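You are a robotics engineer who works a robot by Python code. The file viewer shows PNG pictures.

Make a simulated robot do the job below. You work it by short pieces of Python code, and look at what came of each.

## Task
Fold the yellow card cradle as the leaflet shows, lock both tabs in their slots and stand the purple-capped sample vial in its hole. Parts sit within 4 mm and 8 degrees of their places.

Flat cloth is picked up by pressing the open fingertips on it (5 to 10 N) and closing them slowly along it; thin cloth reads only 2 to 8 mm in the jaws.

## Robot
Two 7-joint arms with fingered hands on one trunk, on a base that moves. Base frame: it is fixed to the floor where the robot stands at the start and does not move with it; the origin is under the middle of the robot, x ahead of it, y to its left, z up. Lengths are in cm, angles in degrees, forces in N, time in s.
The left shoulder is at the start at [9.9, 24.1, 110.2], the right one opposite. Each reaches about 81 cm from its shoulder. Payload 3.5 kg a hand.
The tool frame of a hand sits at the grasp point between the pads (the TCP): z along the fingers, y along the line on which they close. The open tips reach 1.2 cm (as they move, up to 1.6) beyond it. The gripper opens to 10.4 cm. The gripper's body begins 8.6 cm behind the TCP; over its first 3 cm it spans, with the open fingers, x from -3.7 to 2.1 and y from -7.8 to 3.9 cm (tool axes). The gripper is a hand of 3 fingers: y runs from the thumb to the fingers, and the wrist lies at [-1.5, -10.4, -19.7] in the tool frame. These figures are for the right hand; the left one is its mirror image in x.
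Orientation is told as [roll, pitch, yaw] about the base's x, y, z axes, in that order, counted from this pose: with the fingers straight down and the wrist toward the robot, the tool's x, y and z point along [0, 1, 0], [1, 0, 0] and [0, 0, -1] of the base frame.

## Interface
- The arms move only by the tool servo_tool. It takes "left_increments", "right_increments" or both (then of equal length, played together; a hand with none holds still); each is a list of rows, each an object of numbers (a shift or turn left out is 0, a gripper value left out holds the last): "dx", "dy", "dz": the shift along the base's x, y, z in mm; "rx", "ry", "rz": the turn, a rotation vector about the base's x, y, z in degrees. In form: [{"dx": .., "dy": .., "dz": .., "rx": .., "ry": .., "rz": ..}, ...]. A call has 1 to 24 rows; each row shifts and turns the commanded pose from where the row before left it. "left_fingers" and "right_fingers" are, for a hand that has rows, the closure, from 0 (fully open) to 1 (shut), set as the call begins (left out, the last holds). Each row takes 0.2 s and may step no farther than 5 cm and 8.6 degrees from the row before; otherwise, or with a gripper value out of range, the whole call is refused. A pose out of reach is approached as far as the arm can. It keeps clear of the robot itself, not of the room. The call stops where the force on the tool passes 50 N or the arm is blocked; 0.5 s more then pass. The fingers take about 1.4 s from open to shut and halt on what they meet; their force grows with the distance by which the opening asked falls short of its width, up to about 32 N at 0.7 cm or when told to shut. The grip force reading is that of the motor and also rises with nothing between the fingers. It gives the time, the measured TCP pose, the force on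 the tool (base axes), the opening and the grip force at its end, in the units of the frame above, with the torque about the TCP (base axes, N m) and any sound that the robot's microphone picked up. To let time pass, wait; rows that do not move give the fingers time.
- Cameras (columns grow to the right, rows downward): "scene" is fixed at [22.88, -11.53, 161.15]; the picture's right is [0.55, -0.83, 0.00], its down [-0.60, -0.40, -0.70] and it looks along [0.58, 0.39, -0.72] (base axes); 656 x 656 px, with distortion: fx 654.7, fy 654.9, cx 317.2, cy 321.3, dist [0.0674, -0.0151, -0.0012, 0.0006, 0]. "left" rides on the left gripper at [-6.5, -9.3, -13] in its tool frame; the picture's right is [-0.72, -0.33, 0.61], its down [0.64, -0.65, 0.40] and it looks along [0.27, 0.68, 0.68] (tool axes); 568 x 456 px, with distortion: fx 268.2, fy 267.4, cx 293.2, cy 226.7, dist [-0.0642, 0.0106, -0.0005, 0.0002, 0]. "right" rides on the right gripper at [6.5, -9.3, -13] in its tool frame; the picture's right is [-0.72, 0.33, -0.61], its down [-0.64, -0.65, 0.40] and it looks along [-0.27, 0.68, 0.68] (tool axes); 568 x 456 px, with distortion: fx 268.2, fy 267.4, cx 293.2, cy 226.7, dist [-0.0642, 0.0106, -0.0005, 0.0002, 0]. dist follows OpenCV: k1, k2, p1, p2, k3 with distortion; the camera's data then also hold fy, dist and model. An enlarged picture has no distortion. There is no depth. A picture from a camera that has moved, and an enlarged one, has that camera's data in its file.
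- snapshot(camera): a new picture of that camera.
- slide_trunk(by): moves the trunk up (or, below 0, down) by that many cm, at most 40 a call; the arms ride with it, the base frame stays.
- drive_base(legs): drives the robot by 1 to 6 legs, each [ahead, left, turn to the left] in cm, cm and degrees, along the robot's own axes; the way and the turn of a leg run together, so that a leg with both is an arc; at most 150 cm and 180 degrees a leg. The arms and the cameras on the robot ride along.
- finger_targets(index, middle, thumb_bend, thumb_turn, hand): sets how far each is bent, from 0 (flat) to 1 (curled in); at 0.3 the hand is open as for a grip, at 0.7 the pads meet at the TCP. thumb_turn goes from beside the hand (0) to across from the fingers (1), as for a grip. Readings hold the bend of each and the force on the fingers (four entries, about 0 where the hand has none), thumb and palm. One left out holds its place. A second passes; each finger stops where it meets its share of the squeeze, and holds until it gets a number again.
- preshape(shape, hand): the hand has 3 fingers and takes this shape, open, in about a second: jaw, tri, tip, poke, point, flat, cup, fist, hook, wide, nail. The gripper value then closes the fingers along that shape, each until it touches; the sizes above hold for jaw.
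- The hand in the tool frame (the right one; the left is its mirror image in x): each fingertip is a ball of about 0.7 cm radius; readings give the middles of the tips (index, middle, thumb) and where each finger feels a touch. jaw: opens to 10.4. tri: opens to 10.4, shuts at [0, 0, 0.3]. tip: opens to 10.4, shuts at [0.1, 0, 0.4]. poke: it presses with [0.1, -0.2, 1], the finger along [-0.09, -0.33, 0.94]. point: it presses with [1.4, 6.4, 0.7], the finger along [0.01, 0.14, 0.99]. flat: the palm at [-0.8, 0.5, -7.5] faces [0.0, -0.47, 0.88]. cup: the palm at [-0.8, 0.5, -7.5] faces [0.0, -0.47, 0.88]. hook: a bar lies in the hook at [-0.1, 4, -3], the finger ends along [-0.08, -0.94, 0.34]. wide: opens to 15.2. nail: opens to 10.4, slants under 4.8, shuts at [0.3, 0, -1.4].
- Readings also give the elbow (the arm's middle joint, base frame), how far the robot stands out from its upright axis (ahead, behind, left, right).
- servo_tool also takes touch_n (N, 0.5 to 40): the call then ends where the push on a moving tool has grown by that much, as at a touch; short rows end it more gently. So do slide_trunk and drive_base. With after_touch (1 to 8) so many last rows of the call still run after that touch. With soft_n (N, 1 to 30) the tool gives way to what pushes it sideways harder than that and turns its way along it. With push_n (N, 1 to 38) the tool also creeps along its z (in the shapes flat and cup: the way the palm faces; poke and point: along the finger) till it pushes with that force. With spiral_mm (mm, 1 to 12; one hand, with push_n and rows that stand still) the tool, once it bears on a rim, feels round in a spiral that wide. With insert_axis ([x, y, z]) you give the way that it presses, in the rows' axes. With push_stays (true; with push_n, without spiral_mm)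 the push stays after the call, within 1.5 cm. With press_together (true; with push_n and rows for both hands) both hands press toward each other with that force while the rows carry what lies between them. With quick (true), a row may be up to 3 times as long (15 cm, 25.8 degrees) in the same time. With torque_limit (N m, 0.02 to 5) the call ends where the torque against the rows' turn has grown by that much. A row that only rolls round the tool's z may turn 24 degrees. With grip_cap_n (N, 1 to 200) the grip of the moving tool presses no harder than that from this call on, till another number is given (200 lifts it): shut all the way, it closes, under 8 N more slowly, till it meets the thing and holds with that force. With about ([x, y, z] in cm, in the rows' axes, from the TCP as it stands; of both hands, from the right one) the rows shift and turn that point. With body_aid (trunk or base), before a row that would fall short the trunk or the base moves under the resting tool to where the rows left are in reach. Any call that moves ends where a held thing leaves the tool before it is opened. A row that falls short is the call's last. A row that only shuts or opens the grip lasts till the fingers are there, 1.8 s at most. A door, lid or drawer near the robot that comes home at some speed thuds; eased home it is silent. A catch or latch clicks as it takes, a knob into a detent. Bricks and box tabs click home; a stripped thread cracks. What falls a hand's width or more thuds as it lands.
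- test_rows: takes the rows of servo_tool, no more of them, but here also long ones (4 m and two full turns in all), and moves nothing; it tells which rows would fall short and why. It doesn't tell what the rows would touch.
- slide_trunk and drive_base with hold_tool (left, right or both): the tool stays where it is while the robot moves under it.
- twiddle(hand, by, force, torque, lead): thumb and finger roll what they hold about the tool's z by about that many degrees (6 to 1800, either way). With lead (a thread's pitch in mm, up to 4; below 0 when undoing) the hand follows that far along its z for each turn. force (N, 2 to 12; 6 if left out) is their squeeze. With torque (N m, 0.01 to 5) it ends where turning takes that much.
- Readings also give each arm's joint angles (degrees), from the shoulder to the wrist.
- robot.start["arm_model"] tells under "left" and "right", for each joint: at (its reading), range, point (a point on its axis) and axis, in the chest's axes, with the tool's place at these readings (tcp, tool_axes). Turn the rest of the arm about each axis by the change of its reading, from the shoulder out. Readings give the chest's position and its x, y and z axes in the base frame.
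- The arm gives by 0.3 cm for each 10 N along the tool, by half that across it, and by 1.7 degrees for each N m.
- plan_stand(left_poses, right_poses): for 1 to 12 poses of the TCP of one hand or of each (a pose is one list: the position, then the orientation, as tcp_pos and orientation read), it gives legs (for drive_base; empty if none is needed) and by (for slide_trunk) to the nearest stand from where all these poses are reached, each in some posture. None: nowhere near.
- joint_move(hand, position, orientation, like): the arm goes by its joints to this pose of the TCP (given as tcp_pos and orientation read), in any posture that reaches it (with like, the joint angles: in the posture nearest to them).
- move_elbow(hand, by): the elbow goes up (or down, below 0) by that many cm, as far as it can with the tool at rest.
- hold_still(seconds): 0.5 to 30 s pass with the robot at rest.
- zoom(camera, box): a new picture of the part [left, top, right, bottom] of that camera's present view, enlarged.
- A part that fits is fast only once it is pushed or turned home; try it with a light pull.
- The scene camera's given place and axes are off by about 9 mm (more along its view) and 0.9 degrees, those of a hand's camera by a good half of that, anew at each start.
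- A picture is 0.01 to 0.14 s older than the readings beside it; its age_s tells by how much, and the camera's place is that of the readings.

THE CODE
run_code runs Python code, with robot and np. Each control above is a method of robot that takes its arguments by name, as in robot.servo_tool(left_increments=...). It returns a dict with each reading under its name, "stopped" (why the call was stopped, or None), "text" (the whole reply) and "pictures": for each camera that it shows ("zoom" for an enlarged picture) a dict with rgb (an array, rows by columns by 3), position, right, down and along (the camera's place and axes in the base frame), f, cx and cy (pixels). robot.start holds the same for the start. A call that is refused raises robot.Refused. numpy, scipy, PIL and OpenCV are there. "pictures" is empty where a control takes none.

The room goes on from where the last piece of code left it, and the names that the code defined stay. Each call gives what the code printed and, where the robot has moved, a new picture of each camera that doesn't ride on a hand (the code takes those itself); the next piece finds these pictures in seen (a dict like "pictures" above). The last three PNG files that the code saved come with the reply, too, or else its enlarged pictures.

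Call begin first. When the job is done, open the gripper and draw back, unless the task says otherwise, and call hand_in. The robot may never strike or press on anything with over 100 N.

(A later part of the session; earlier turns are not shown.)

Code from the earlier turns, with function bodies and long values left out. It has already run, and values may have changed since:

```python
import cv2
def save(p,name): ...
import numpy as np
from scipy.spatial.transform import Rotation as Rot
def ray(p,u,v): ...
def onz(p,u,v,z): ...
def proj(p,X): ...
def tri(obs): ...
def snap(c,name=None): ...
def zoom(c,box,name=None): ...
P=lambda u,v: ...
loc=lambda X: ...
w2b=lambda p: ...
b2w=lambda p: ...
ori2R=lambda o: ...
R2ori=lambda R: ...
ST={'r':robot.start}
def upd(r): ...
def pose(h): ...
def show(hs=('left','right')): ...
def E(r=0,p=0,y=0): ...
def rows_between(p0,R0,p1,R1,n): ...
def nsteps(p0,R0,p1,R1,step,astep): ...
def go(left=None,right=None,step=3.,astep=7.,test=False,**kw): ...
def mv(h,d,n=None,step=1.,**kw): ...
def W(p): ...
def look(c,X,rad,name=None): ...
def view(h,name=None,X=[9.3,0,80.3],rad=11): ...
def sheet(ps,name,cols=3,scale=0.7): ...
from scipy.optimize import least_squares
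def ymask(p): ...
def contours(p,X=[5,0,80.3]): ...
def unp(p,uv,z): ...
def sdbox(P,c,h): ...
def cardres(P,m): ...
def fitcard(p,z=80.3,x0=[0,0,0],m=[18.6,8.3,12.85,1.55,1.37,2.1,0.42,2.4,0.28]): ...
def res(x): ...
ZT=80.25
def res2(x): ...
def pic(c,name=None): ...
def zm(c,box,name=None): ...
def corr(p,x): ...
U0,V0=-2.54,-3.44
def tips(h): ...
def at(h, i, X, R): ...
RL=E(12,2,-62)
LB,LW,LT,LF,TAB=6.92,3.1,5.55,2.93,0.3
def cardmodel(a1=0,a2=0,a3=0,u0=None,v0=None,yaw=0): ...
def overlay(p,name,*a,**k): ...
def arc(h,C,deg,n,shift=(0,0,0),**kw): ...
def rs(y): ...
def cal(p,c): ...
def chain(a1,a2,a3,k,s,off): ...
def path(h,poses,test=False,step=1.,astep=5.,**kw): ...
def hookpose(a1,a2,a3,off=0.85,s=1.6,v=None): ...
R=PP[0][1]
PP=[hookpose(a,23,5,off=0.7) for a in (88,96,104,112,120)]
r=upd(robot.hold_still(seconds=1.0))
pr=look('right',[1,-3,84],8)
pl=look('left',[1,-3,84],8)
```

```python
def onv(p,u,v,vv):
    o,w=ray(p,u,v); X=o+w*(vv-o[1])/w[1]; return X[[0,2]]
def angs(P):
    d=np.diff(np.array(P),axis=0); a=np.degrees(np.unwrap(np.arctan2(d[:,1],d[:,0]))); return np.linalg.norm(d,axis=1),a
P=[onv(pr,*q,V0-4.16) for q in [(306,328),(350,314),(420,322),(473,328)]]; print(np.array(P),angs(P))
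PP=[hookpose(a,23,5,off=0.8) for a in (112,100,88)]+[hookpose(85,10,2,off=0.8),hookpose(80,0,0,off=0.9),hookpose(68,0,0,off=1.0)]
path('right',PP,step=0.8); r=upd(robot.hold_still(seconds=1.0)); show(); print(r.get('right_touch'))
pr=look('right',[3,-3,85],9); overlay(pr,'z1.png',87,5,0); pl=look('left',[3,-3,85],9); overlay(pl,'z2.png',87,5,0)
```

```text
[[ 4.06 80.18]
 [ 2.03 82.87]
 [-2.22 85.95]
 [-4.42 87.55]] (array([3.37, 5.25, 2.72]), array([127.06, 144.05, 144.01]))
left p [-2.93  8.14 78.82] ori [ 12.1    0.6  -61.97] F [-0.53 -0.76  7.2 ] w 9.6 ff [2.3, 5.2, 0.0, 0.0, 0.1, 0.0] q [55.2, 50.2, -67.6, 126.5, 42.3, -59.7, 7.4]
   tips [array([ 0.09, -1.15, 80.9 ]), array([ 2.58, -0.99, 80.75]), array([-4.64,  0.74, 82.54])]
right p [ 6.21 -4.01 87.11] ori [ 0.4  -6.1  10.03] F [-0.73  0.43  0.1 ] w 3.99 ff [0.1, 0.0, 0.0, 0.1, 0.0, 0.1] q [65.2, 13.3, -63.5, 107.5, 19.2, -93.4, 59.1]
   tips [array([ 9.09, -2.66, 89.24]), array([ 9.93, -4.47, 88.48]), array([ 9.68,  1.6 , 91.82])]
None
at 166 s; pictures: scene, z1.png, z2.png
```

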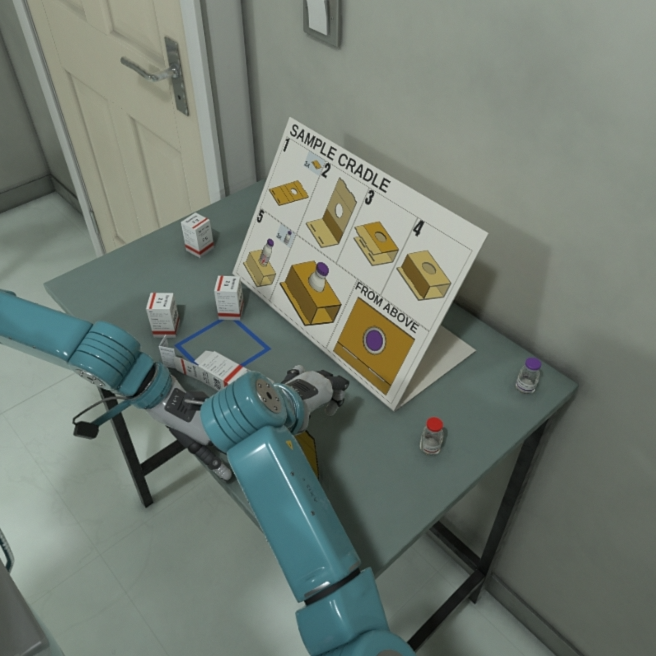

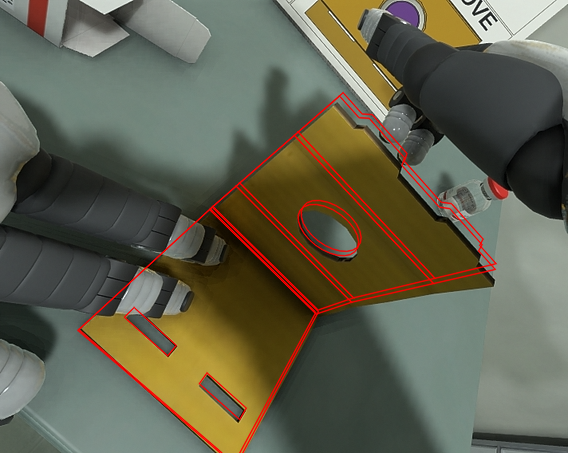

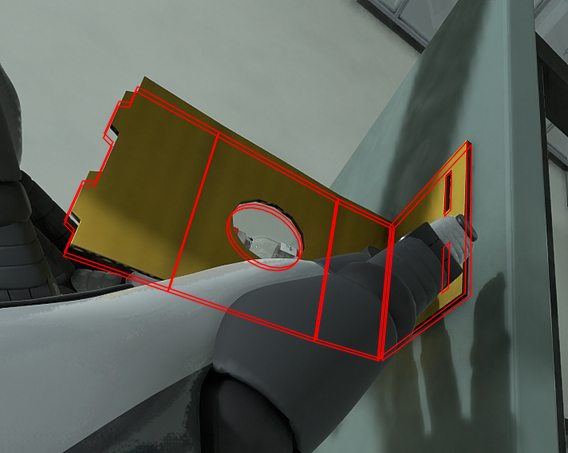

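```python
def faces(a1,a2,a3,u0,v0,yaw,dz=0):
    hw=4.16; o=np.array([0,0,ZT-0.13+dz]); ang=0; out=[]; Rz=Rot.from_euler('z',yaw,degrees=True).as_matrix(); T=np.array([u0,v0,0])
    for k,(Lp,a) in enumerate([(LB,0),(LW,a1),(LT,a2),(LF,a3)]):
        ang+=np.radians(a); d=np.array([np.cos(ang),0,np.sin(ang)]); n=np.array([-np.sin(ang),0,np.cos(ang)]); ev=np.array([0,1,0])
        if k<3: Ls=[[(0,hw),(Lp,hw),(Lp,-hw),(0,-hw),(0,hw)]]
        else: Ls=[[(0,hw),(Lp,hw),(Lp,3.2),(Lp+TAB,2.98),(Lp+TAB,1.2),(Lp,1),(Lp,-1),(Lp+TAB,-1.2),(Lp+TAB,-2.98),(Lp,-3.2),(Lp,-hw),(0,-hw),(0,hw)]]
        if k==0: Ls+=[[(1.14,s*.9),(1.58,s*.9),(1.58,s*3.29),(1.14,s*3.29),(1.14,s*.9)] for s in(1,-1)]
        if k==2: Ls+=[[(2.8+1.53*np.cos(t),1.53*np.sin(t)) for t in np.linspace(0,2*np.pi,17)]]
        for sg in(1,-1):
            out.append((Rz@(n*sg),Rz@(o+n*0.13*sg)+T,[np.array([o+d*s+ev*t+n*0.13*sg for s,t in l])@Rz.T+T for l in Ls]))
        o=o+d*Lp
    return out
def vislines(p,F): return [l for n,o,Ls in F if n@(p['position']-o)>0 for l in Ls]
def ypts(p):
    s=cv2.GaussianBlur(p['rgb'].astype(np.float32),(0,0),0.8)
    m=((s[...,0]-s[...,2])>0.45*s[...,0])&(s[...,0]>28)&(s[...,1]>0.6*s[...,0])
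    m=cv2.morphologyEx(m.astype(np.uint8),cv2.MORPH_OPEN,np.ones((3,3)))
    cs,_=cv2.findContours(m,cv2.RETR_LIST,cv2.CHAIN_APPROX_NONE)
    P=np.vstack([c[::4,0] for c in cs if len(c)>40]).astype(float); H,Wd=m.shape
    return P[(P[:,0]>2)&(P[:,1]>2)&(P[:,0]<Wd-3)&(P[:,1]<H-3)]
def segd(P,A,B):
    d=B-A; t=np.clip(((P[:,None]-A)*d).sum(2)/((d*d).sum(1)+1e-9),0,1)
    return np.linalg.norm(P[:,None]-A-t[...,None]*d,axis=2).min(1)
def fitall(ps,g,free=(0,1,2,3,4,5),name='s.png'):
    g=np.array(list(g)+[U0,V0,0][len(g)-3:],float); PT=[ypts(p) for p in ps]; free=list(free)
    sc=np.array([10,10,10,1,1,10.])[free]
    def f(y):
        h=g.copy(); h[free]=y*sc; F=faces(*h); out=[]
        for p,P in zip(ps,PT):
            Ls=[proj(p,l) for l in vislines(p,F)]
            k=np.linalg.norm(p['position']-[h[3]+4,h[4],82])/p['f']
            out.append(k*segd(P,np.vstack([l[:-1] for l in Ls]),np.vstack([l[1:] for l in Ls])))
        return np.concatenate(out)
    y=g[free]/sc
    for fs in(0.2,0.08,0.04): y=least_squares(f,y,loss='cauchy',f_scale=fs,max_nfev=40).x
    g[free]=y*sc; ims=[]
    for p in ps:
        im=np.clip(255*(p['rgb']/255.)**0.75,0,255).astype(np.uint8)
        for l in vislines(p,faces(*g)): cv2.polylines(im,[(proj(p,l)*16).round().astype(np.int32)],False,(255,0,0),1,cv2.LINE_AA,4)
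        ims.append(im)
    sheet(ims,name,len(ims),1.0 if len(ims)<3 else 0.8); print('fit a1,a2,a3,u0,v0,yaw',g); return g
g=fitall([pr,pl],[88,0,0])
```

```text
fit a1,a2,a3,u0,v0,yaw [85.99  8.62  2.55 -2.59 -3.45 -1.03]
at 166 s; pictures: s.png
```

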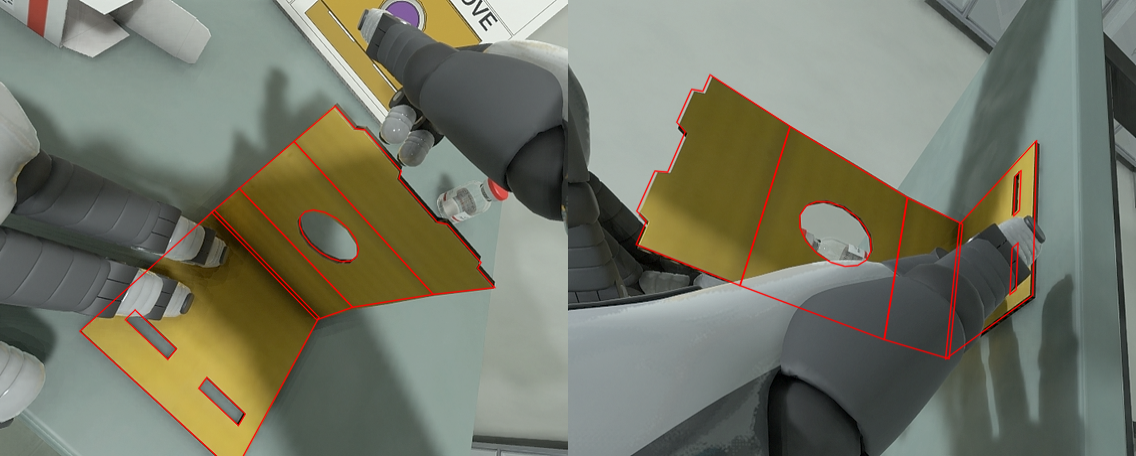

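```python
G=g.copy()
def cpt(g,k,s,t=0,off=0):   # point on panel k (0 base..3 tab wall); off is toward the outer face
    a1,a2,a3,u0,v0,yaw=g[:6]; o=np.array([0,0,ZT-0.13]); ang=0
    for j,(Lp,a) in enumerate([(LB,0),(LW,a1),(LT,a2),(LF,a3)]):
        ang+=np.radians(a); d=np.array([np.cos(ang),0,np.sin(ang)]); n=np.array([np.sin(ang),0,-np.cos(ang)])
        if j==k: return Rot.from_euler('z',yaw,degrees=True).apply(o+d*s+n*off+[0,t,0])+[u0,v0,0]
        o=o+d*Lp
p,R=pose('right'); go(right=(p+[4,-2,7],None),step=2)
go(right=([11,-6.3,94],E(20,0,90))); 
upd(robot.preshape(shape='tip',hand='right')); r=mv('right',[0,0,0],n=5,right_fingers=0.62,grip_cap_n=10); show(); print(r['right_fingertips'])
MID=(np.array(r['right_fingertips'][0])+np.array(r['right_fingertips'][2]))/2
def pinchpose(a1,a2,roll,back=0):
    R=E(roll,0,89); X=cpt([a1,a2,0,*G[3:]],2,2.8,-2.85)
    return (X-R@MID-R[:,2]*back,R)
SEQ=[(100,20,35),(105,40,25),(98,60,18),(85,83,10),(74,100,6),(66,112,2)]
print(path('right',[pinchpose(G[0],G[1],45,4),pinchpose(G[0],G[1],45)]+[pinchpose(*s) for s in SEQ],test=True))
look('left',[9,-4,92],10,'z1.png');
```

```text
left p [-2.95  8.34 78.73] ori [ 12.1    0.9  -61.97] F [-1.74  1.51  7.8 ] w 0.0 ff [2.0, 5.3, 0.0, 0.0, 0.1, 0.0] q [55.2, 50.2, -67.7, 126.3, 42.3, -59.6, 7.3]
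   tips [array([ 0.15, -1.14, 80.88]), array([ 2.57, -0.76, 80.87]), array([-4.65,  0.93, 82.42])]
right p [10.85 -6.28 94.01] ori [19.7   0.2  90.03] F [0.41 0.   0.6 ] w 4.12 ff [0.0, 0.0, 0.0, 0.0, 0.1, 0.1] q [94.4, -5.4, -45.8, 18.7, 86.5, -98.6, -59.3]
   tips [array([10.73, -3.59, 93.54]), array([13.37, -6.62, 98.08]), array([10.74, -9.11, 93.67])]
[[-0.04, 2.7, 0.47], [-1.0, -0.35, -4.68], [-0.01, -2.83, 0.37]]
right hand would fall short: row 1, 2 (row 1: the arm is stretched; short by 5.8 cm and 25.0 degrees; another posture of the arm reaches the last pose; with body_aid the robot looks for a place from which the rows are in reach)
right fingertips at the last pose, as now bent (base frame): [[62.4, 19.6, 83.1], [62.6, 16.3, 88.1], [60.9, 14.3, 83.2]]
at 174 s; pictures: scene, z1.png
```

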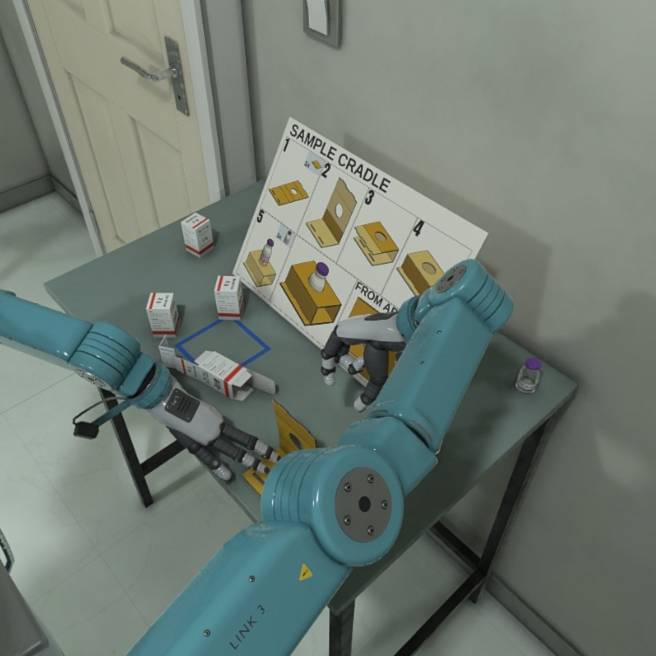

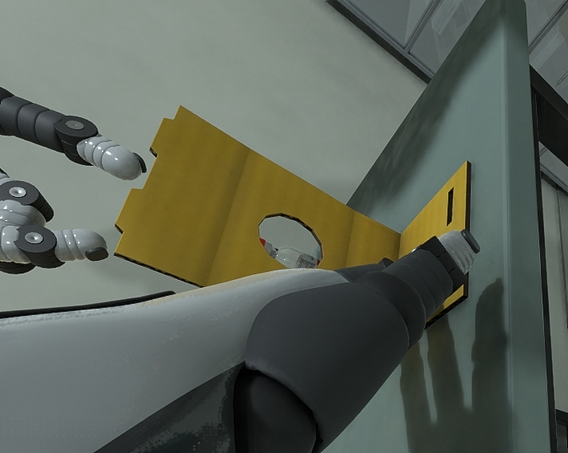

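```python
mv('left',[0,1.0,2],n=5); show(['left'])
r=upd(robot.drive_base(legs=[[8,0,0]],hold_tool='both')); show(); print(r['robot x, y, heading'])
print(path('right',[pinchpose(G[0],G[1],45,4),pinchpose(G[0],G[1],45)]+[pinchpose(*s) for s in SEQ],test=True))
pr=look('right',[3,-3,85],9); pl=look('left',[3,-3,85],9); g=fitall([pr,pl],G)
```

```text
left p [-3.03  9.24 80.37] ori [ 12.     2.2  -61.97] F [ 1.11  0.08 -0.3 ] w 0.0 ff [0.1, 0.0, 0.1, 0.1, 0.0, 0.1] q [57.4, 51.9, -66.5, 128.0, 46.3, -62.2, 6.5]
   tips [array([ 0.09, -0.28, 82.3 ]), array([ 2.56,  0.13, 82.05]), array([-4.69,  1.76, 83.94])]
left p [-2.86  9.34 80.38] ori [ 11.9    2.2  -61.87] F [ 0.85 -0.09  0.1 ] w 0.0 ff [0.1, 0.0, 0.0, 0.0, 0.0, 0.0] q [49.4, 57.2, -67.8, 143.7, 34.9, -66.6, 16.3]
   tips [array([ 0.18,  0.08, 82.1 ]), array([ 2.77,  0.3 , 82.19]), array([-4.5 ,  1.85, 83.96])]
right p [11.03 -6.31 94.05] ori [19.7   0.2  90.03] F [-0.07 -0.53 -0.3 ] w 4.11 ff [0.0, 0.1, 0.1, 0.0, 0.1, 0.0] q [75.5, 10.2, -43.1, 72.1, 88.2, -99.6, -29.9]
   tips [array([10.91, -3.61, 93.58]), array([13.55, -6.64, 98.12]), array([10.92, -9.14, 93.71])]
[21.58, 29.52, -14.7]
every row is in reach
right fingertips at the last pose, as now bent (base frame): [[62.1, 19.7, 83.0], [62.3, 16.4, 88.0], [60.6, 14.4, 83.0]]
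fit a1,a2,a3,u0,v0,yaw [88.8   5.03  1.94 -2.77 -2.65 -1.32]
at 178 s; pictures: scene, s.png
```

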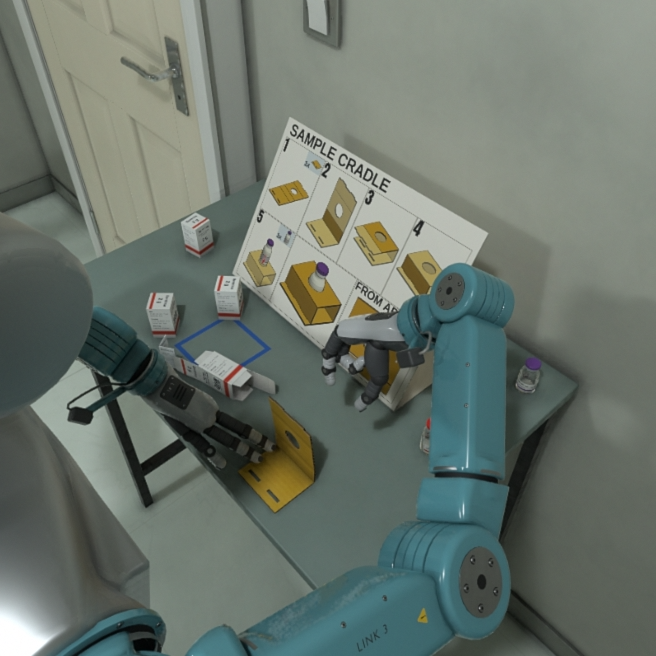

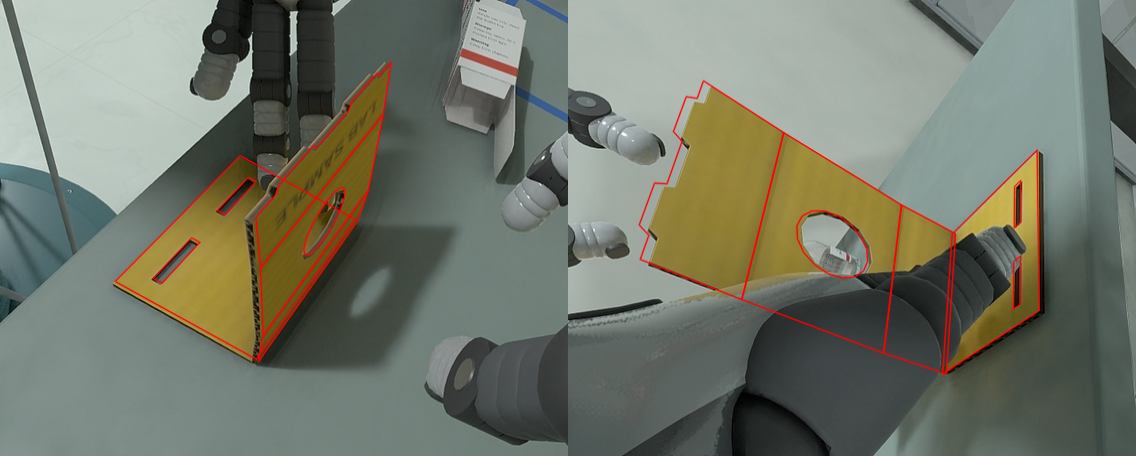

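```python
r=upd(robot.drive_base(legs=[[-2.5,0,0]],hold_tool='both')); show(); print(r['robot x, y, heading'])
HO=0.0; TT=0.13
def frames(a1,a2,a3,dz=0):
    o=np.array([0,0,ZT-TT+dz]); ang=0; out=[]; n=np.array([0,0,1.])
    for k,(Lp,a) in enumerate([(LB,0),(LW,a1),(LT,a2),(LF,a3)]):
        h=o-n*HO; ang+=np.radians(a); d=np.array([np.cos(ang),0,np.sin(ang)]); n=np.array([-np.sin(ang),0,np.cos(ang)]); o=h+n*HO
        out.append((o,d,n,Lp)); o=o+d*Lp
    return out
def faces(a1,a2,a3,u0,v0,yaw,dz=0):
    hw=4.16; out=[]; Rz=Rot.from_euler('z',yaw,degrees=True).as_matrix(); T=np.array([u0,v0,0]); ev=np.array([0,1,0])
    for k,(o,d,n,Lp) in enumerate(frames(a1,a2,a3,dz)):
        if k<3: Ls=[[(0,hw),(Lp,hw),(Lp,-hw),(0,-hw),(0,hw)]]
        else: Ls=[[(0,hw),(Lp,hw),(Lp,3.2),(Lp+TAB,2.98),(Lp+TAB,1.2),(Lp,1),(Lp,-1),(Lp+TAB,-1.2),(Lp+TAB,-2.98),(Lp,-3.2),(Lp,-hw),(0,-hw),(0,hw)]]
        if k==0: Ls+=[[(1.14,s*.9),(1.58,s*.9),(1.58,s*3.29),(1.14,s*3.29),(1.14,s*.9)] for s in(1,-1)]
        if k==2: Ls+=[[(2.8+1.53*np.cos(t),1.53*np.sin(t)) for t in np.linspace(0,2*np.pi,17)]]
        for sg in(1,-1):
            out.append((Rz@(n*sg),Rz@(o+n*TT*sg)+T,[np.array([o+d*s+ev*t+n*TT*sg for s,t in l])@Rz.T+T for l in Ls]))
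    return out
def cpt(g,k,s,t=0,off=0):
    o,d,n,Lp=frames(*g[:3])[k]
    return Rot.from_euler('z',g[5],degrees=True).apply(o+d*s-n*off+[0,t,0])+[g[3],g[4],0]
pr=look('right',[3,-3,85],9); pl=look('left',[3,-3,85],9); ps=look('scene',[3,-3,85],9)
for HO in (-0.13,0.0,0.13): g=fitall([pr,pl,ps],g,name=f's{HO}.png')
```

```text
left p [-2.82  9.37 80.37] ori [ 12.     2.2  -61.87] F [ 0.8   0.11 -1.4 ] w 0.0 ff [0.0, 0.0, 0.0, 0.0, 0.0, 0.1] q [51.8, 55.8, -66.8, 139.0, 38.9, -65.1, 13.2]
   tips [array([ 0.22,  0.11, 82.09]), array([ 2.81,  0.33, 82.18]), array([-4.46,  1.88, 83.94])]
right p [11.07 -6.33 94.05] ori [19.9   0.3  90.03] F [-0.02 -0.73 -1.2 ] w 4.11 ff [0.1, 0.1, 0.0, 0.0, 0.1, 0.1] q [79.1, 7.4, -43.4, 61.6, 87.5, -99.9, -35.9]
   tips [array([10.94, -3.63, 93.58]), array([13.6 , -6.66, 98.11]), array([10.95, -9.16, 93.71])]
[19.31, 30.1, -14.9]
fit a1,a2,a3,u0,v0,yaw [90.83  2.64  3.18 -2.69 -2.87 -1.72]
fit a1,a2,a3,u0,v0,yaw [86.76  7.43  1.34 -2.71 -2.87 -1.7 ]
fit a1,a2,a3,u0,v0,yaw [83.55 10.32  1.97 -2.68 -2.82 -1.48]
at 179 s; pictures: scene, s-0.13.png, s0.0.png, s0.13.png
```

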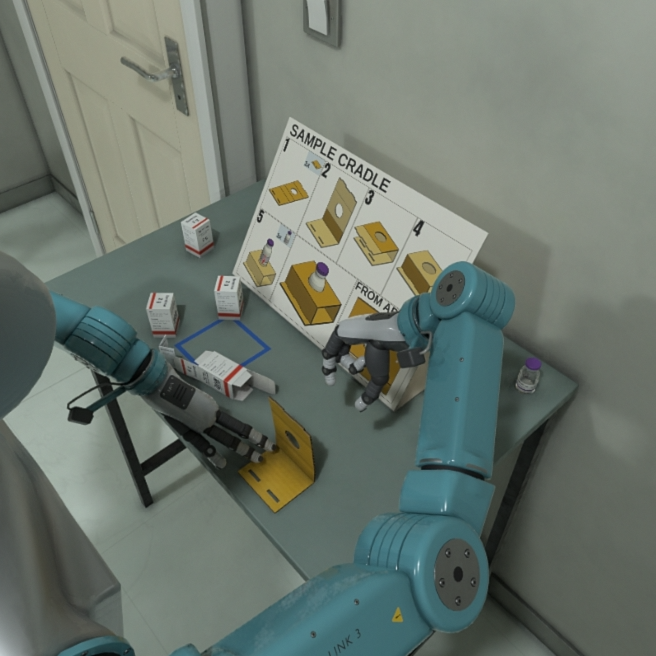

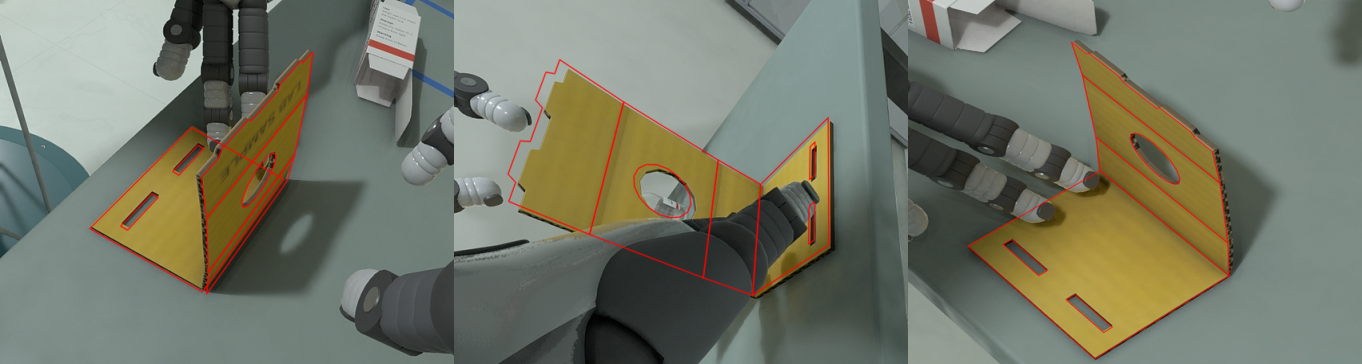

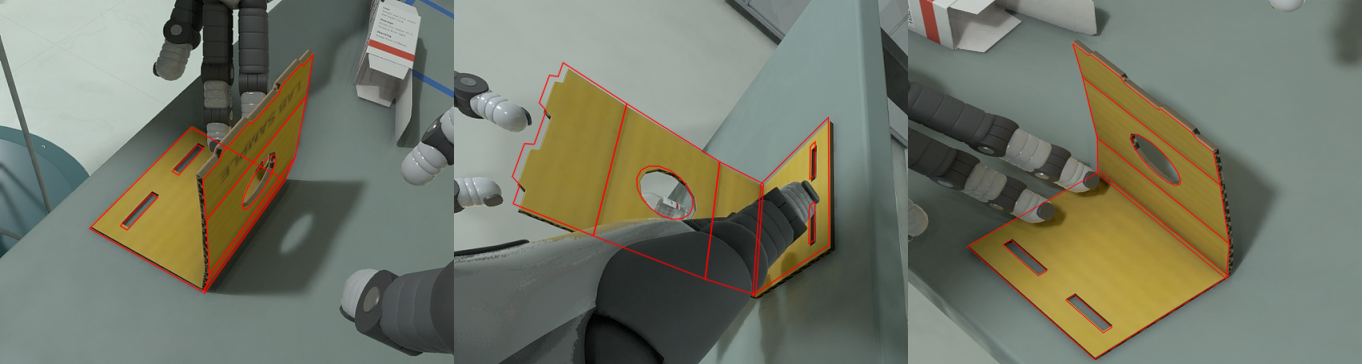

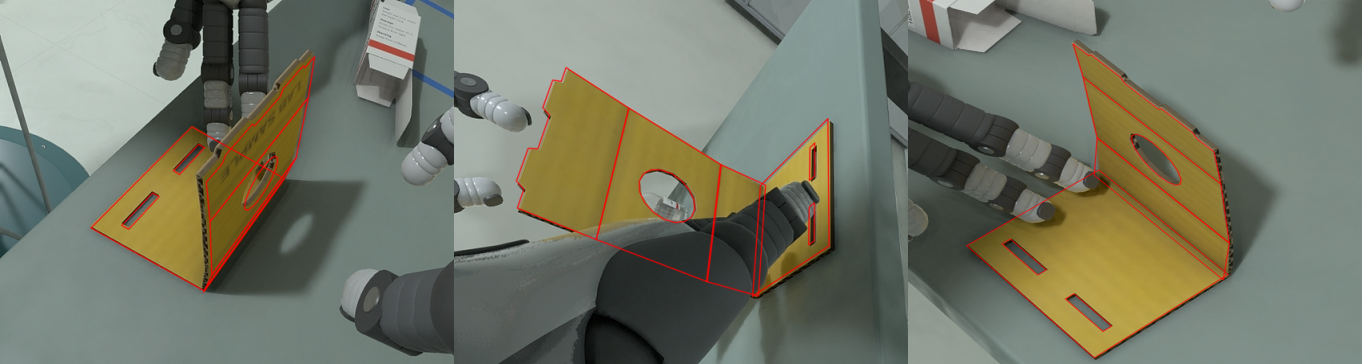

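```python
HO=0.0
go(left=(pose('left')[0]+[-0.6,-0.25,-0.4],RL),step=1)
r=mv('left',[0,0,-1.6],n=16,touch_n=3); show(['left'])
r=mv('left',[0,0,0],n=8,push_n=8,push_stays=True,insert_axis=[0,0,-1]); show(['left'])
G=np.array([87.5,6,2,-2.72,-2.8,-1.5])
print(path('right',[pinchpose(G[0],G[1],45,3.5),pinchpose(G[0],G[1],45)]+[pinchpose(*s) for s in SEQ],test=True))
go(right=pinchpose(G[0],G[1],45,3.5),step=1.5); show()
pr=look('right',[3,-3,85],8); pl=look('left',[3,-3,85],8); ps=look('scene',[3,-3,85],9); g=fitall([pr,pl,ps],G)
```

```text
STOPPED: stopped in row 13 (left hand): the force on the tool changed by as much as was asked; the commanded pose now lies on the row's line, as far along as the tool got
left p [-3.67  9.16 79.04] ori [ 11.9    1.3  -61.87] F [0.21 0.37 2.8 ] w 9.57 ff [0.4, 1.4, 0.0, 0.1, 0.0, 0.0] q [48.8, 55.8, -67.8, 138.8, 34.8, -62.9, 13.8]
   tips [array([-0.54, -0.14, 81.01]), array([ 2.  ,  0.08, 81.06]), array([-5.33,  1.72, 82.71])]
left p [-3.48  9.01 78.61] ori [ 12.1    0.2  -61.87] F [-0.76  0.94  7.7 ] w 9.57 ff [2.4, 5.3, 0.1, 0.1, 0.0, 0.0] q [47.7, 56.2, -67.8, 138.5, 33.4, -60.9, 14.0]
   tips [array([-0.44, -0.14, 80.78]), array([ 2.16, -0.03, 80.83]), array([-5.18,  1.63, 82.37])]
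every row is in reach
right fingertips at the last pose, as now bent (base frame): [[62.2, 20.3, 82.9], [62.4, 17.0, 88.0], [60.7, 15.0, 83.0]]
left p [-3.52  8.98 78.6 ] ori [ 12.1    0.1  -61.87] F [-0.27 -0.17  8.4 ] w 9.57 ff [3.4, 4.2, 0.0, 0.1, 0.0, 0.0] q [47.7, 56.2, -67.7, 138.6, 33.5, -60.9, 14.0]
   tips [array([-0.51, -0.32, 80.71]), array([ 2.08,  0.01, 80.78]), array([-5.23,  1.61, 82.37])]
right p [ 6.73 -5.83 88.73] ori [44.9  -0.3  89.03] F [-0.26 -0.58  0.9 ] w 4.11 ff [0.0, 0.0, 0.0, 0.0, 0.0, 0.0] q [77.9, 3.0, -52.4, 40.3, 103.3, -103.1, -37.0]
   tips [array([ 6.47, -3.12, 88.38]), array([10.74, -6.26, 91.34]), array([ 6.43, -8.65, 88.45])]
fit a1,a2,a3,u0,v0,yaw [86.89  6.92  2.52 -2.71 -2.94 -1.37]
at 187 s; pictures: scene, s.png
```

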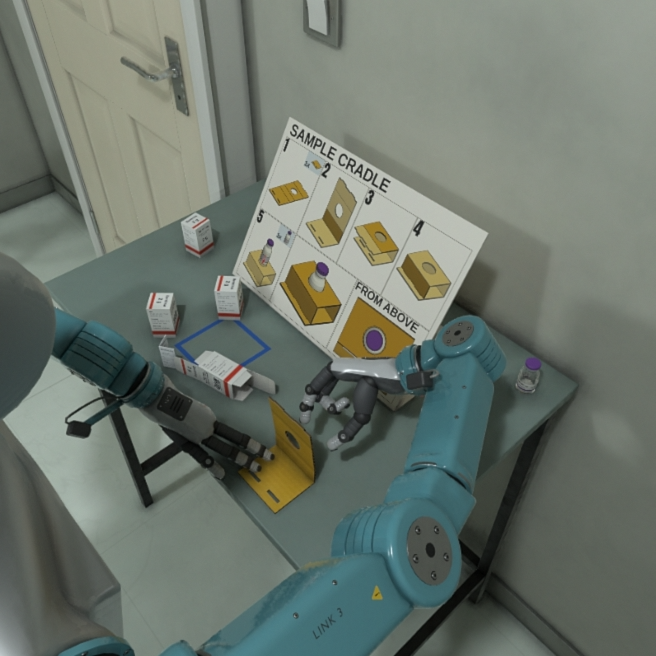

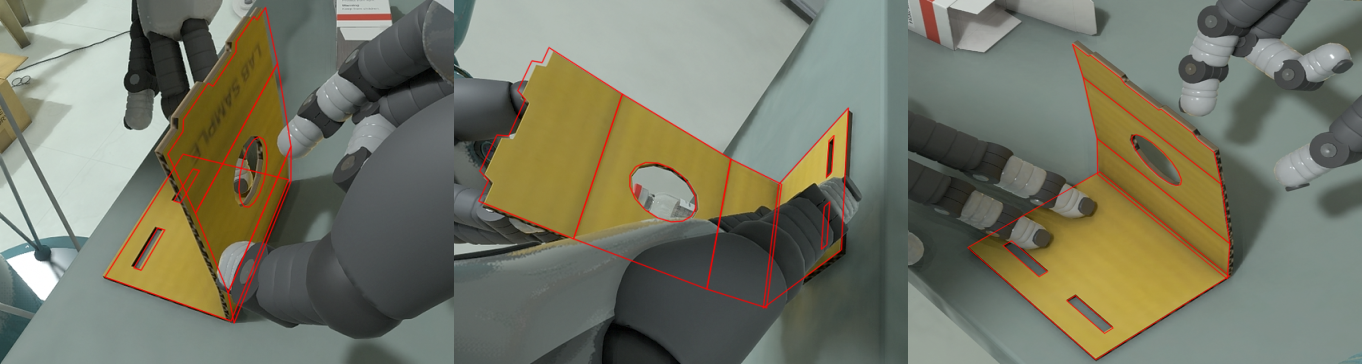

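```python
G=g.copy()
go(right=pinchpose(G[0],G[1],45,1.5),step=0.7); 
go(right=pinchpose(G[0],G[1],45,-0.15),step=0.3,touch_n=3); show(['right']); print(cpt(G,2,2.8,0))
a=look('right',cpt(G,2,2.8,-2.5),4); b=look('left',cpt(G,2,2.8,-2.5),4); c=look('scene',cpt(G,2,2.8,-2.5),5.5); sheet([a,b,c],'s.png',3,0.8)
```

```text
right p [ 4.3  -5.78 86.06] ori [45.1   0.   89.13] F [-0.31 -0.39 -0.2 ] w 4.11 ff [0.0, 0.0, 0.0, 0.0, 0.0, 0.0] q [72.4, 8.0, -55.7, 52.3, 105.3, -98.5, -32.9]
   tips [array([ 4.04, -3.08, 85.7 ]), array([ 8.31, -6.19, 88.66]), array([ 4.  , -8.61, 85.79])]
[ 4.19 -3.1  86.01]
at 189 s; pictures: scene, s.png
```

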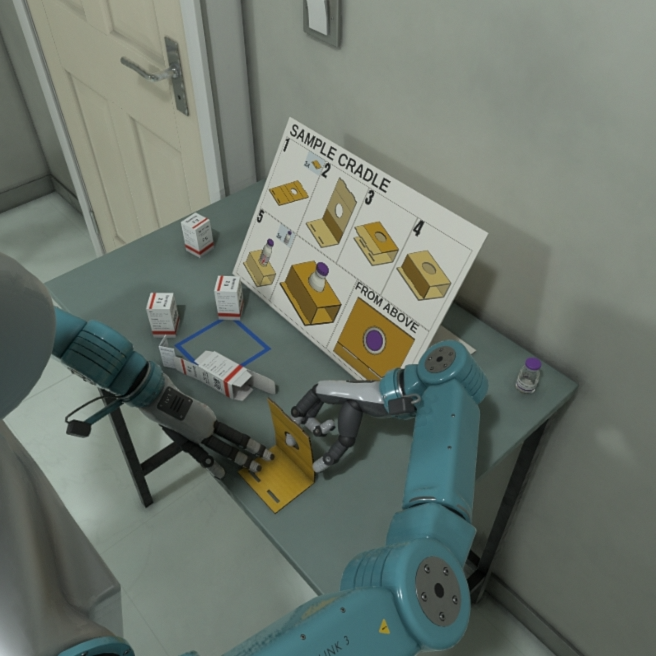

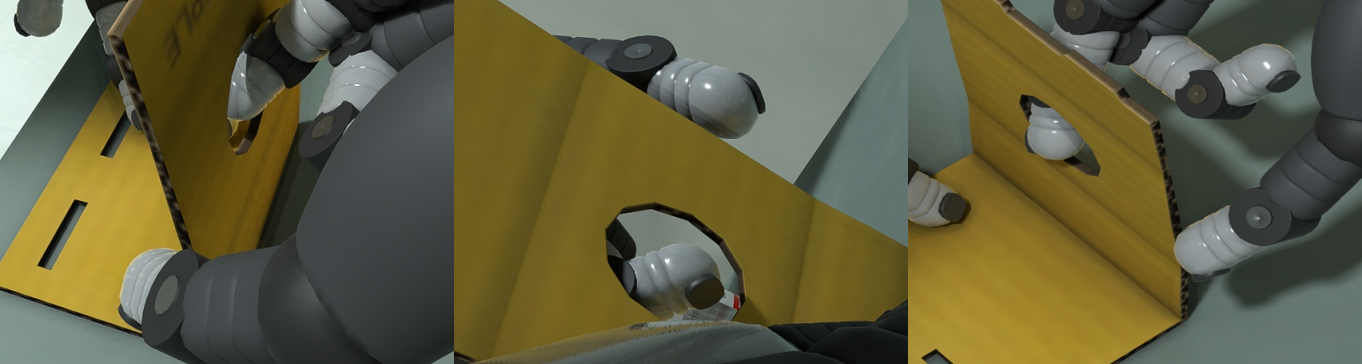

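```python
mv('right',[0.08,-0.05,0.2],n=2)
r=mv('right',[0,0,0],n=6,right_fingers=1.0,grip_cap_n=10); show(); print(r.get('right_touch'),r['right_fingertips'])
p,R=pose('right'); MID=R.T@(cpt(G,2,2.8,-2.85)-p); print(MID)
path('right',[pinchpose(95,13,41),pinchpose(101,22,35),pinchpose(104,32,30),pinchpose(104,42,25)],step=0.3,astep=3); r=upd(robot.hold_still(seconds=0.8)); show(); print(r.get('right_touch'))
pr=look('right',[1,-3,84],8); pl=look('left',[1,-3,84],8); ps=look('scene',[1,-3,84],9); g=fitall([pr,pl,ps],[104,42,2,*G[3:]])
```

```text
left p [-3.5   8.99 78.62] ori [ 11.9    0.4  -61.87] F [ 0.17 -0.27  7.9 ] w 9.6 ff [1.7, 6.0, 0.0, 0.0, 0.0, 0.0] q [48.0, 56.0, -67.7, 138.5, 33.9, -61.4, 13.9]
   tips [array([-0.47, -0.28, 80.81]), array([ 2.14, -0.07, 80.72]), array([-5.19,  1.6 , 82.38])]
right p [ 4.37 -5.87 86.27] ori [45.1   0.   89.13] F [ 0.03  1.46 -0.4 ] w 2.13 ff [6.9, 0.0, 0.0, 0.0, 6.3, 0.0] q [72.7, 8.0, -55.5, 52.2, 105.4, -98.8, -32.9]
   tips [array([ 4.12, -4.28, 85.91]), array([ 9.05, -6.25, 89.63]), array([ 4.09, -7.79, 86.06])]
[[-0.11, 1.11, 0.3], None, [0.03, -1.5, 0.31]] [[-0.06, 1.58, 0.45], [-0.92, -0.31, -5.69], [0.03, -1.93, 0.33]]
[-0.01 -0.09  0.36]
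left p [-3.55  9.01 78.72] ori [ 11.7    0.6  -61.87] F [-0.57  0.99  5.5 ] w 0.0 ff [4.1, 1.9, 0.0, 0.0, 0.1, 0.0] q [48.1, 56.1, -67.7, 138.7, 34.3, -61.7, 13.8]
   tips [array([-0.45, -0.33, 80.85]), array([ 1.85, -0.11, 80.97]), array([-5.22,  1.62, 82.47])]
right p [ 1.16 -5.73 85.17] ori [24.9   0.3  88.63] F [ 0.96  0.66 -0.3 ] w 2.14 ff [7.7, 0.0, 0.1, 0.0, 5.1, 0.1] q [65.5, 20.2, -56.2, 87.9, 93.4, -85.1, -23.9]
   tips [array([ 0.91, -4.48, 84.86]), array([ 4.37, -6.04, 90.13]), array([ 0.89, -7.3 , 85.05])]
[[0.73, 1.98, -1.41], None, [-0.03, -1.53, -0.67]]
fit a1,a2,a3,u0,v0,yaw [111.51  12.66   0.87  -2.52  -3.21   2.51]
at 197 s; pictures: scene, s.png
```

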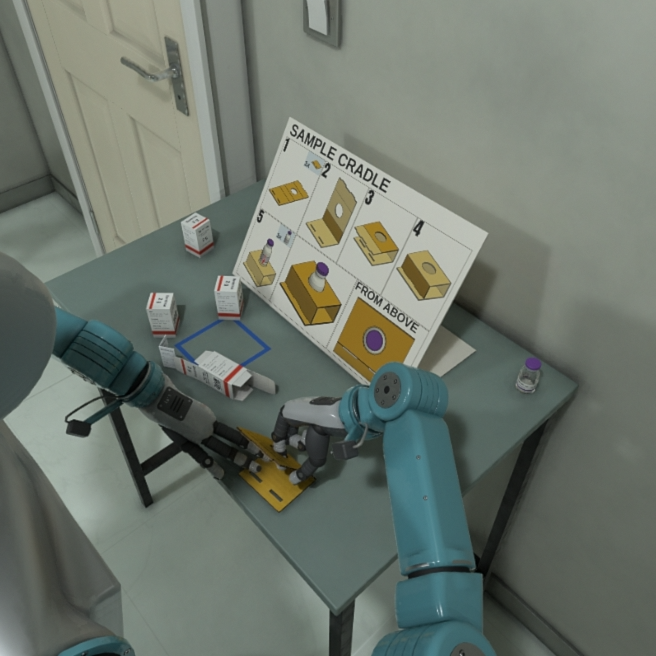

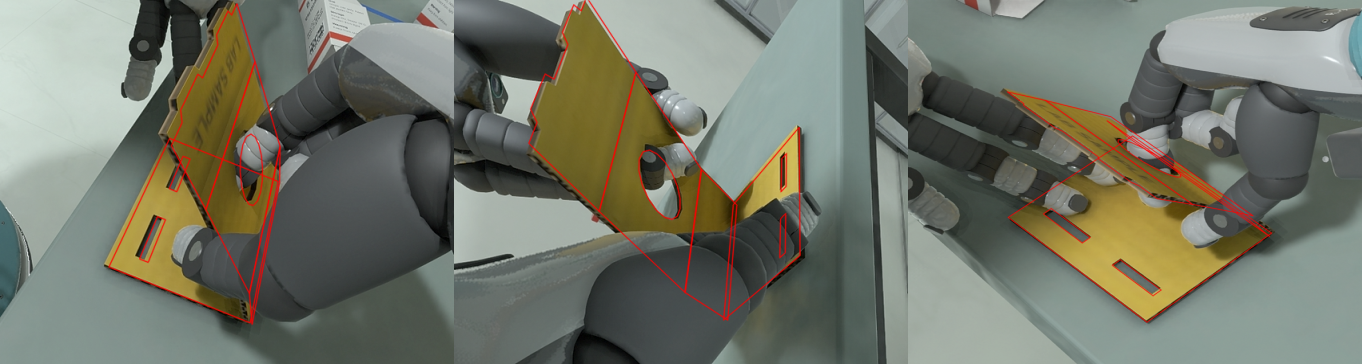

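```python
look('right',[1.5,-4,84],5.5,'z1.png'); look('left',[1.5,-5,84],5.5,'z2.png'); look('scene',[1,-3,83],7.5,'z3.png'); print(ST['r']['right_moment'],ST['r']['right_fingertips'])
```

```text
[-0.02, 0.06, -0.08] [[0.12, 1.25, 0.39], [-0.83, -0.26, -5.85], [0.15, -1.57, 0.21]]
at 197 s; pictures: z1.png, z2.png, z3.png
```

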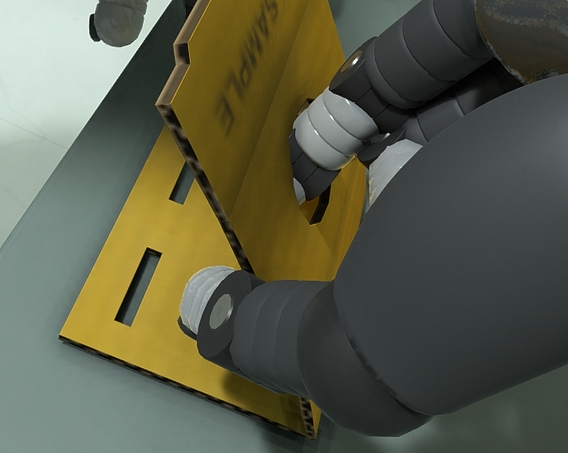

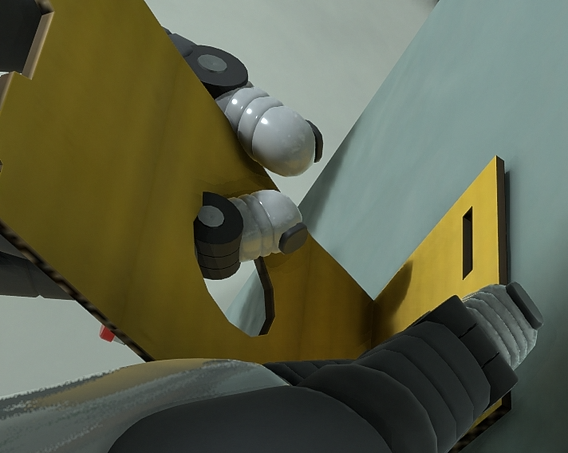

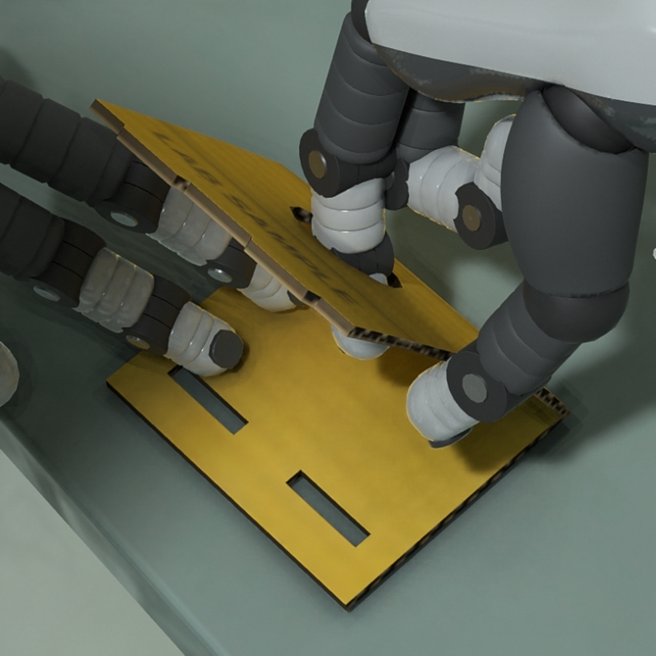

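```python
r=mv('right',[0,0,0],n=4,right_fingers=0.64); show()
path('right',[pinchpose(104,32,30),pinchpose(101,22,35),pinchpose(95,13,41),pinchpose(87,7,45),pinchpose(87,7,45,3.5)],step=0.4,astep=3); show()
pr=look('right',[3,-3,85],8); pl=look('left',[3,-3,85],8); ps=look('scene',[3,-3,85],9); g=fitall([pr,pl,ps],[87,7,2,*g[3:]])
```

```text
left p [-3.67  8.96 78.6 ] ori [ 11.9    0.3  -62.17] F [-1.47  1.27  8.5 ] w 0.0 ff [1.8, 6.6, 0.1, 0.0, 0.0, 0.0] q [47.8, 56.2, -67.8, 138.7, 33.8, -61.1, 13.6]
   tips [array([-0.68, -0.44, 80.85]), array([ 1.89, -0.26, 80.82]), array([-5.4 ,  1.59, 82.37])]
right p [ 1.13 -5.73 85.2 ] ori [24.9   0.3  88.73] F [ 0.27 -0.24  0.4 ] w 3.96 ff [0.7, 0.1, 0.0, 0.0, 0.1, 0.0] q [65.5, 20.2, -56.2, 87.9, 93.4, -85.1, -24.1]
   tips [array([ 1.03, -3.04, 84.92]), array([ 3.95, -6.17, 89.07]), array([ 0.95, -8.4 , 84.91])]
left p [-3.61  8.9  78.67] ori [ 11.9    0.3  -62.17] F [-1.17 -1.44  7.9 ] w 0.0 ff [3.2, 5.7, 0.0, 0.0, 0.0, 0.1] q [47.9, 56.1, -67.7, 138.7, 34.0, -61.1, 13.7]
   tips [array([-0.59, -0.4 , 80.75]), array([ 1.96, -0.16, 80.64]), array([-5.34,  1.53, 82.44])]
right p [ 6.94 -5.88 88.45] ori [44.8  -0.1  88.83] F [ 0.13 -0.48 -0.4 ] w 3.83 ff [0.1, 0.0, 0.1, 0.0, 0.0, 0.0] q [78.3, 3.3, -53.9, 40.1, 104.4, -102.6, -37.2]
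   tips [array([ 6.78, -3.34, 88.1 ]), array([10.9 , -6.36, 91.13]), array([ 6.67, -8.54, 88.2 ])]
fit a1,a2,a3,u0,v0,yaw [88.92  6.79  1.15 -2.54 -3.27  1.7 ]
at 203 s; pictures: scene, s.png
```

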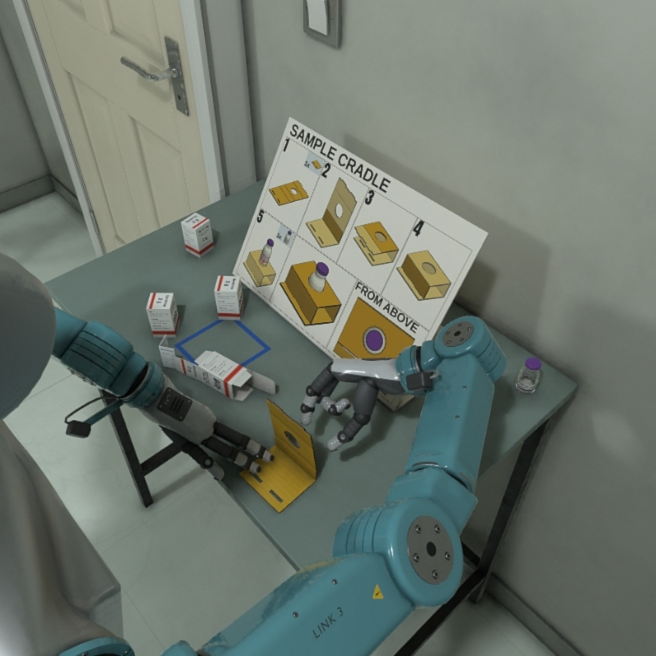

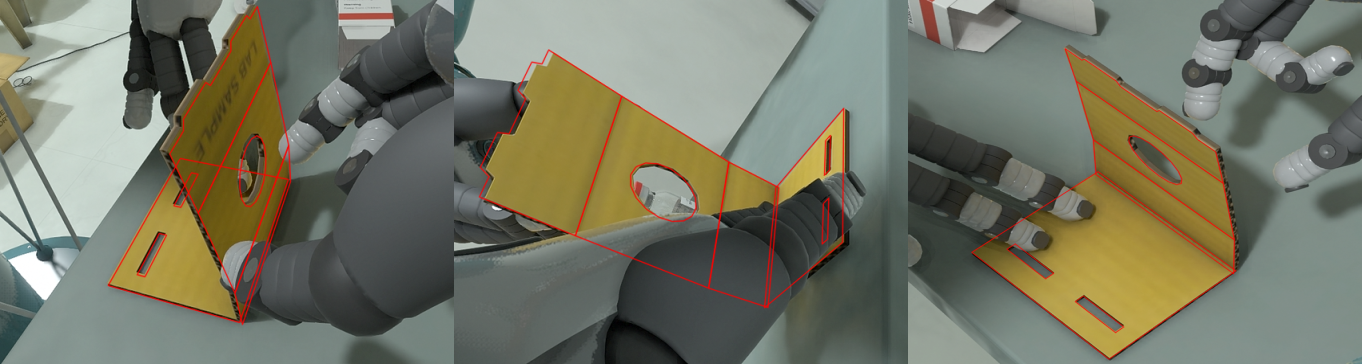

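```python
G=g.copy()
mv('left',[0,0,0.9],n=4); show(['left'])
TM=np.array([1.08,10.56,-1.88])
def lpose(X,R): return (np.array(X,float)-R@TM,R)
X=cpt(G,0,LB-0.13-0.8,3.05); X[2]=81.35; print(X)
go(left=lpose(X,RL),step=0.4); go(left=lpose(X,RL),step=0.4); show(['left'])
r=mv('left',[0,0,-1.0],n=10,touch_n=3); show(['left'])
r=mv('left',[0,0,0],n=8,push_n=10,push_stays=True,insert_axis=[0,0,-1]); show(['left'])
go(right=([9,-8,96],E(10,0,60)),step=2)
pr=look('right',[3,-3,84],7); pl=look('left',[3,-3,85],8); ps=look('scene',[3,-3,85],9); g=fitall([pr,pl,ps],G)
look('scene',[3,0,81],4,'z1.png');
```

```text
left p [-3.59  9.07 79.29] ori [ 11.8    1.5  -61.97] F [-0.12 -0.34  2.3 ] w 9.59 ff [0.1, 2.0, 0.1, 0.0, 0.0, 0.0] q [49.3, 55.7, -67.4, 139.1, 35.8, -63.7, 13.7]
   tips [array([-0.46,  0.03, 80.95]), array([ 1.91,  0.16, 80.92]), array([-5.25,  1.63, 82.95])]
[ 3.36 -0.04 81.35]
left p [-2.15  9.06 79.7 ] ori [ 11.9    2.3  -61.87] F [-0.8  -0.52 -0.2 ] w 9.59 ff [0.1, 0.1, 0.0, 0.0, 0.0, 0.1] q [51.6, 54.2, -66.8, 136.8, 38.6, -64.9, 12.1]
   tips [array([ 1.02, -0.14, 81.47]), array([ 3.54, -0.05, 81.38]), array([-3.78,  1.57, 83.27])]
STOPPED: stopped in row 9 (left hand): the force on the tool changed by as much as was asked; the commanded pose now lies on the row's line, as far along as the tool got
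left p [-2.11  9.11 79.  ] ori [ 12.1    1.3  -62.27] F [-0.29 -0.08  1.7 ] w 0.01 ff [0.4, 1.0, 0.0, 0.1, 0.1, 0.0] q [50.2, 54.9, -67.0, 136.1, 37.4, -62.2, 11.4]
   tips [array([ 0.88, -0.35, 81.  ]), array([ 3.44,  0.03, 80.95]), array([-3.83,  1.68, 82.65])]
left p [-1.98  8.93 78.63] ori [ 12.2    0.2  -62.37] F [-0.84  1.23  9.8 ] w 0.01 ff [4.7, 5.3, 0.0, 0.0, 0.1, 0.0] q [49.1, 55.2, -67.0, 135.7, 36.1, -60.1, 11.4]
   tips [array([ 1.17, -0.48, 80.79]), array([ 3.53, -0.13, 80.79]), array([-3.76,  1.56, 82.38])]
fit a1,a2,a3,u0,v0,yaw [87.47  7.75  3.51 -1.81 -2.91  0.45]
at 213 s; pictures: scene, s.png, z1.png
```

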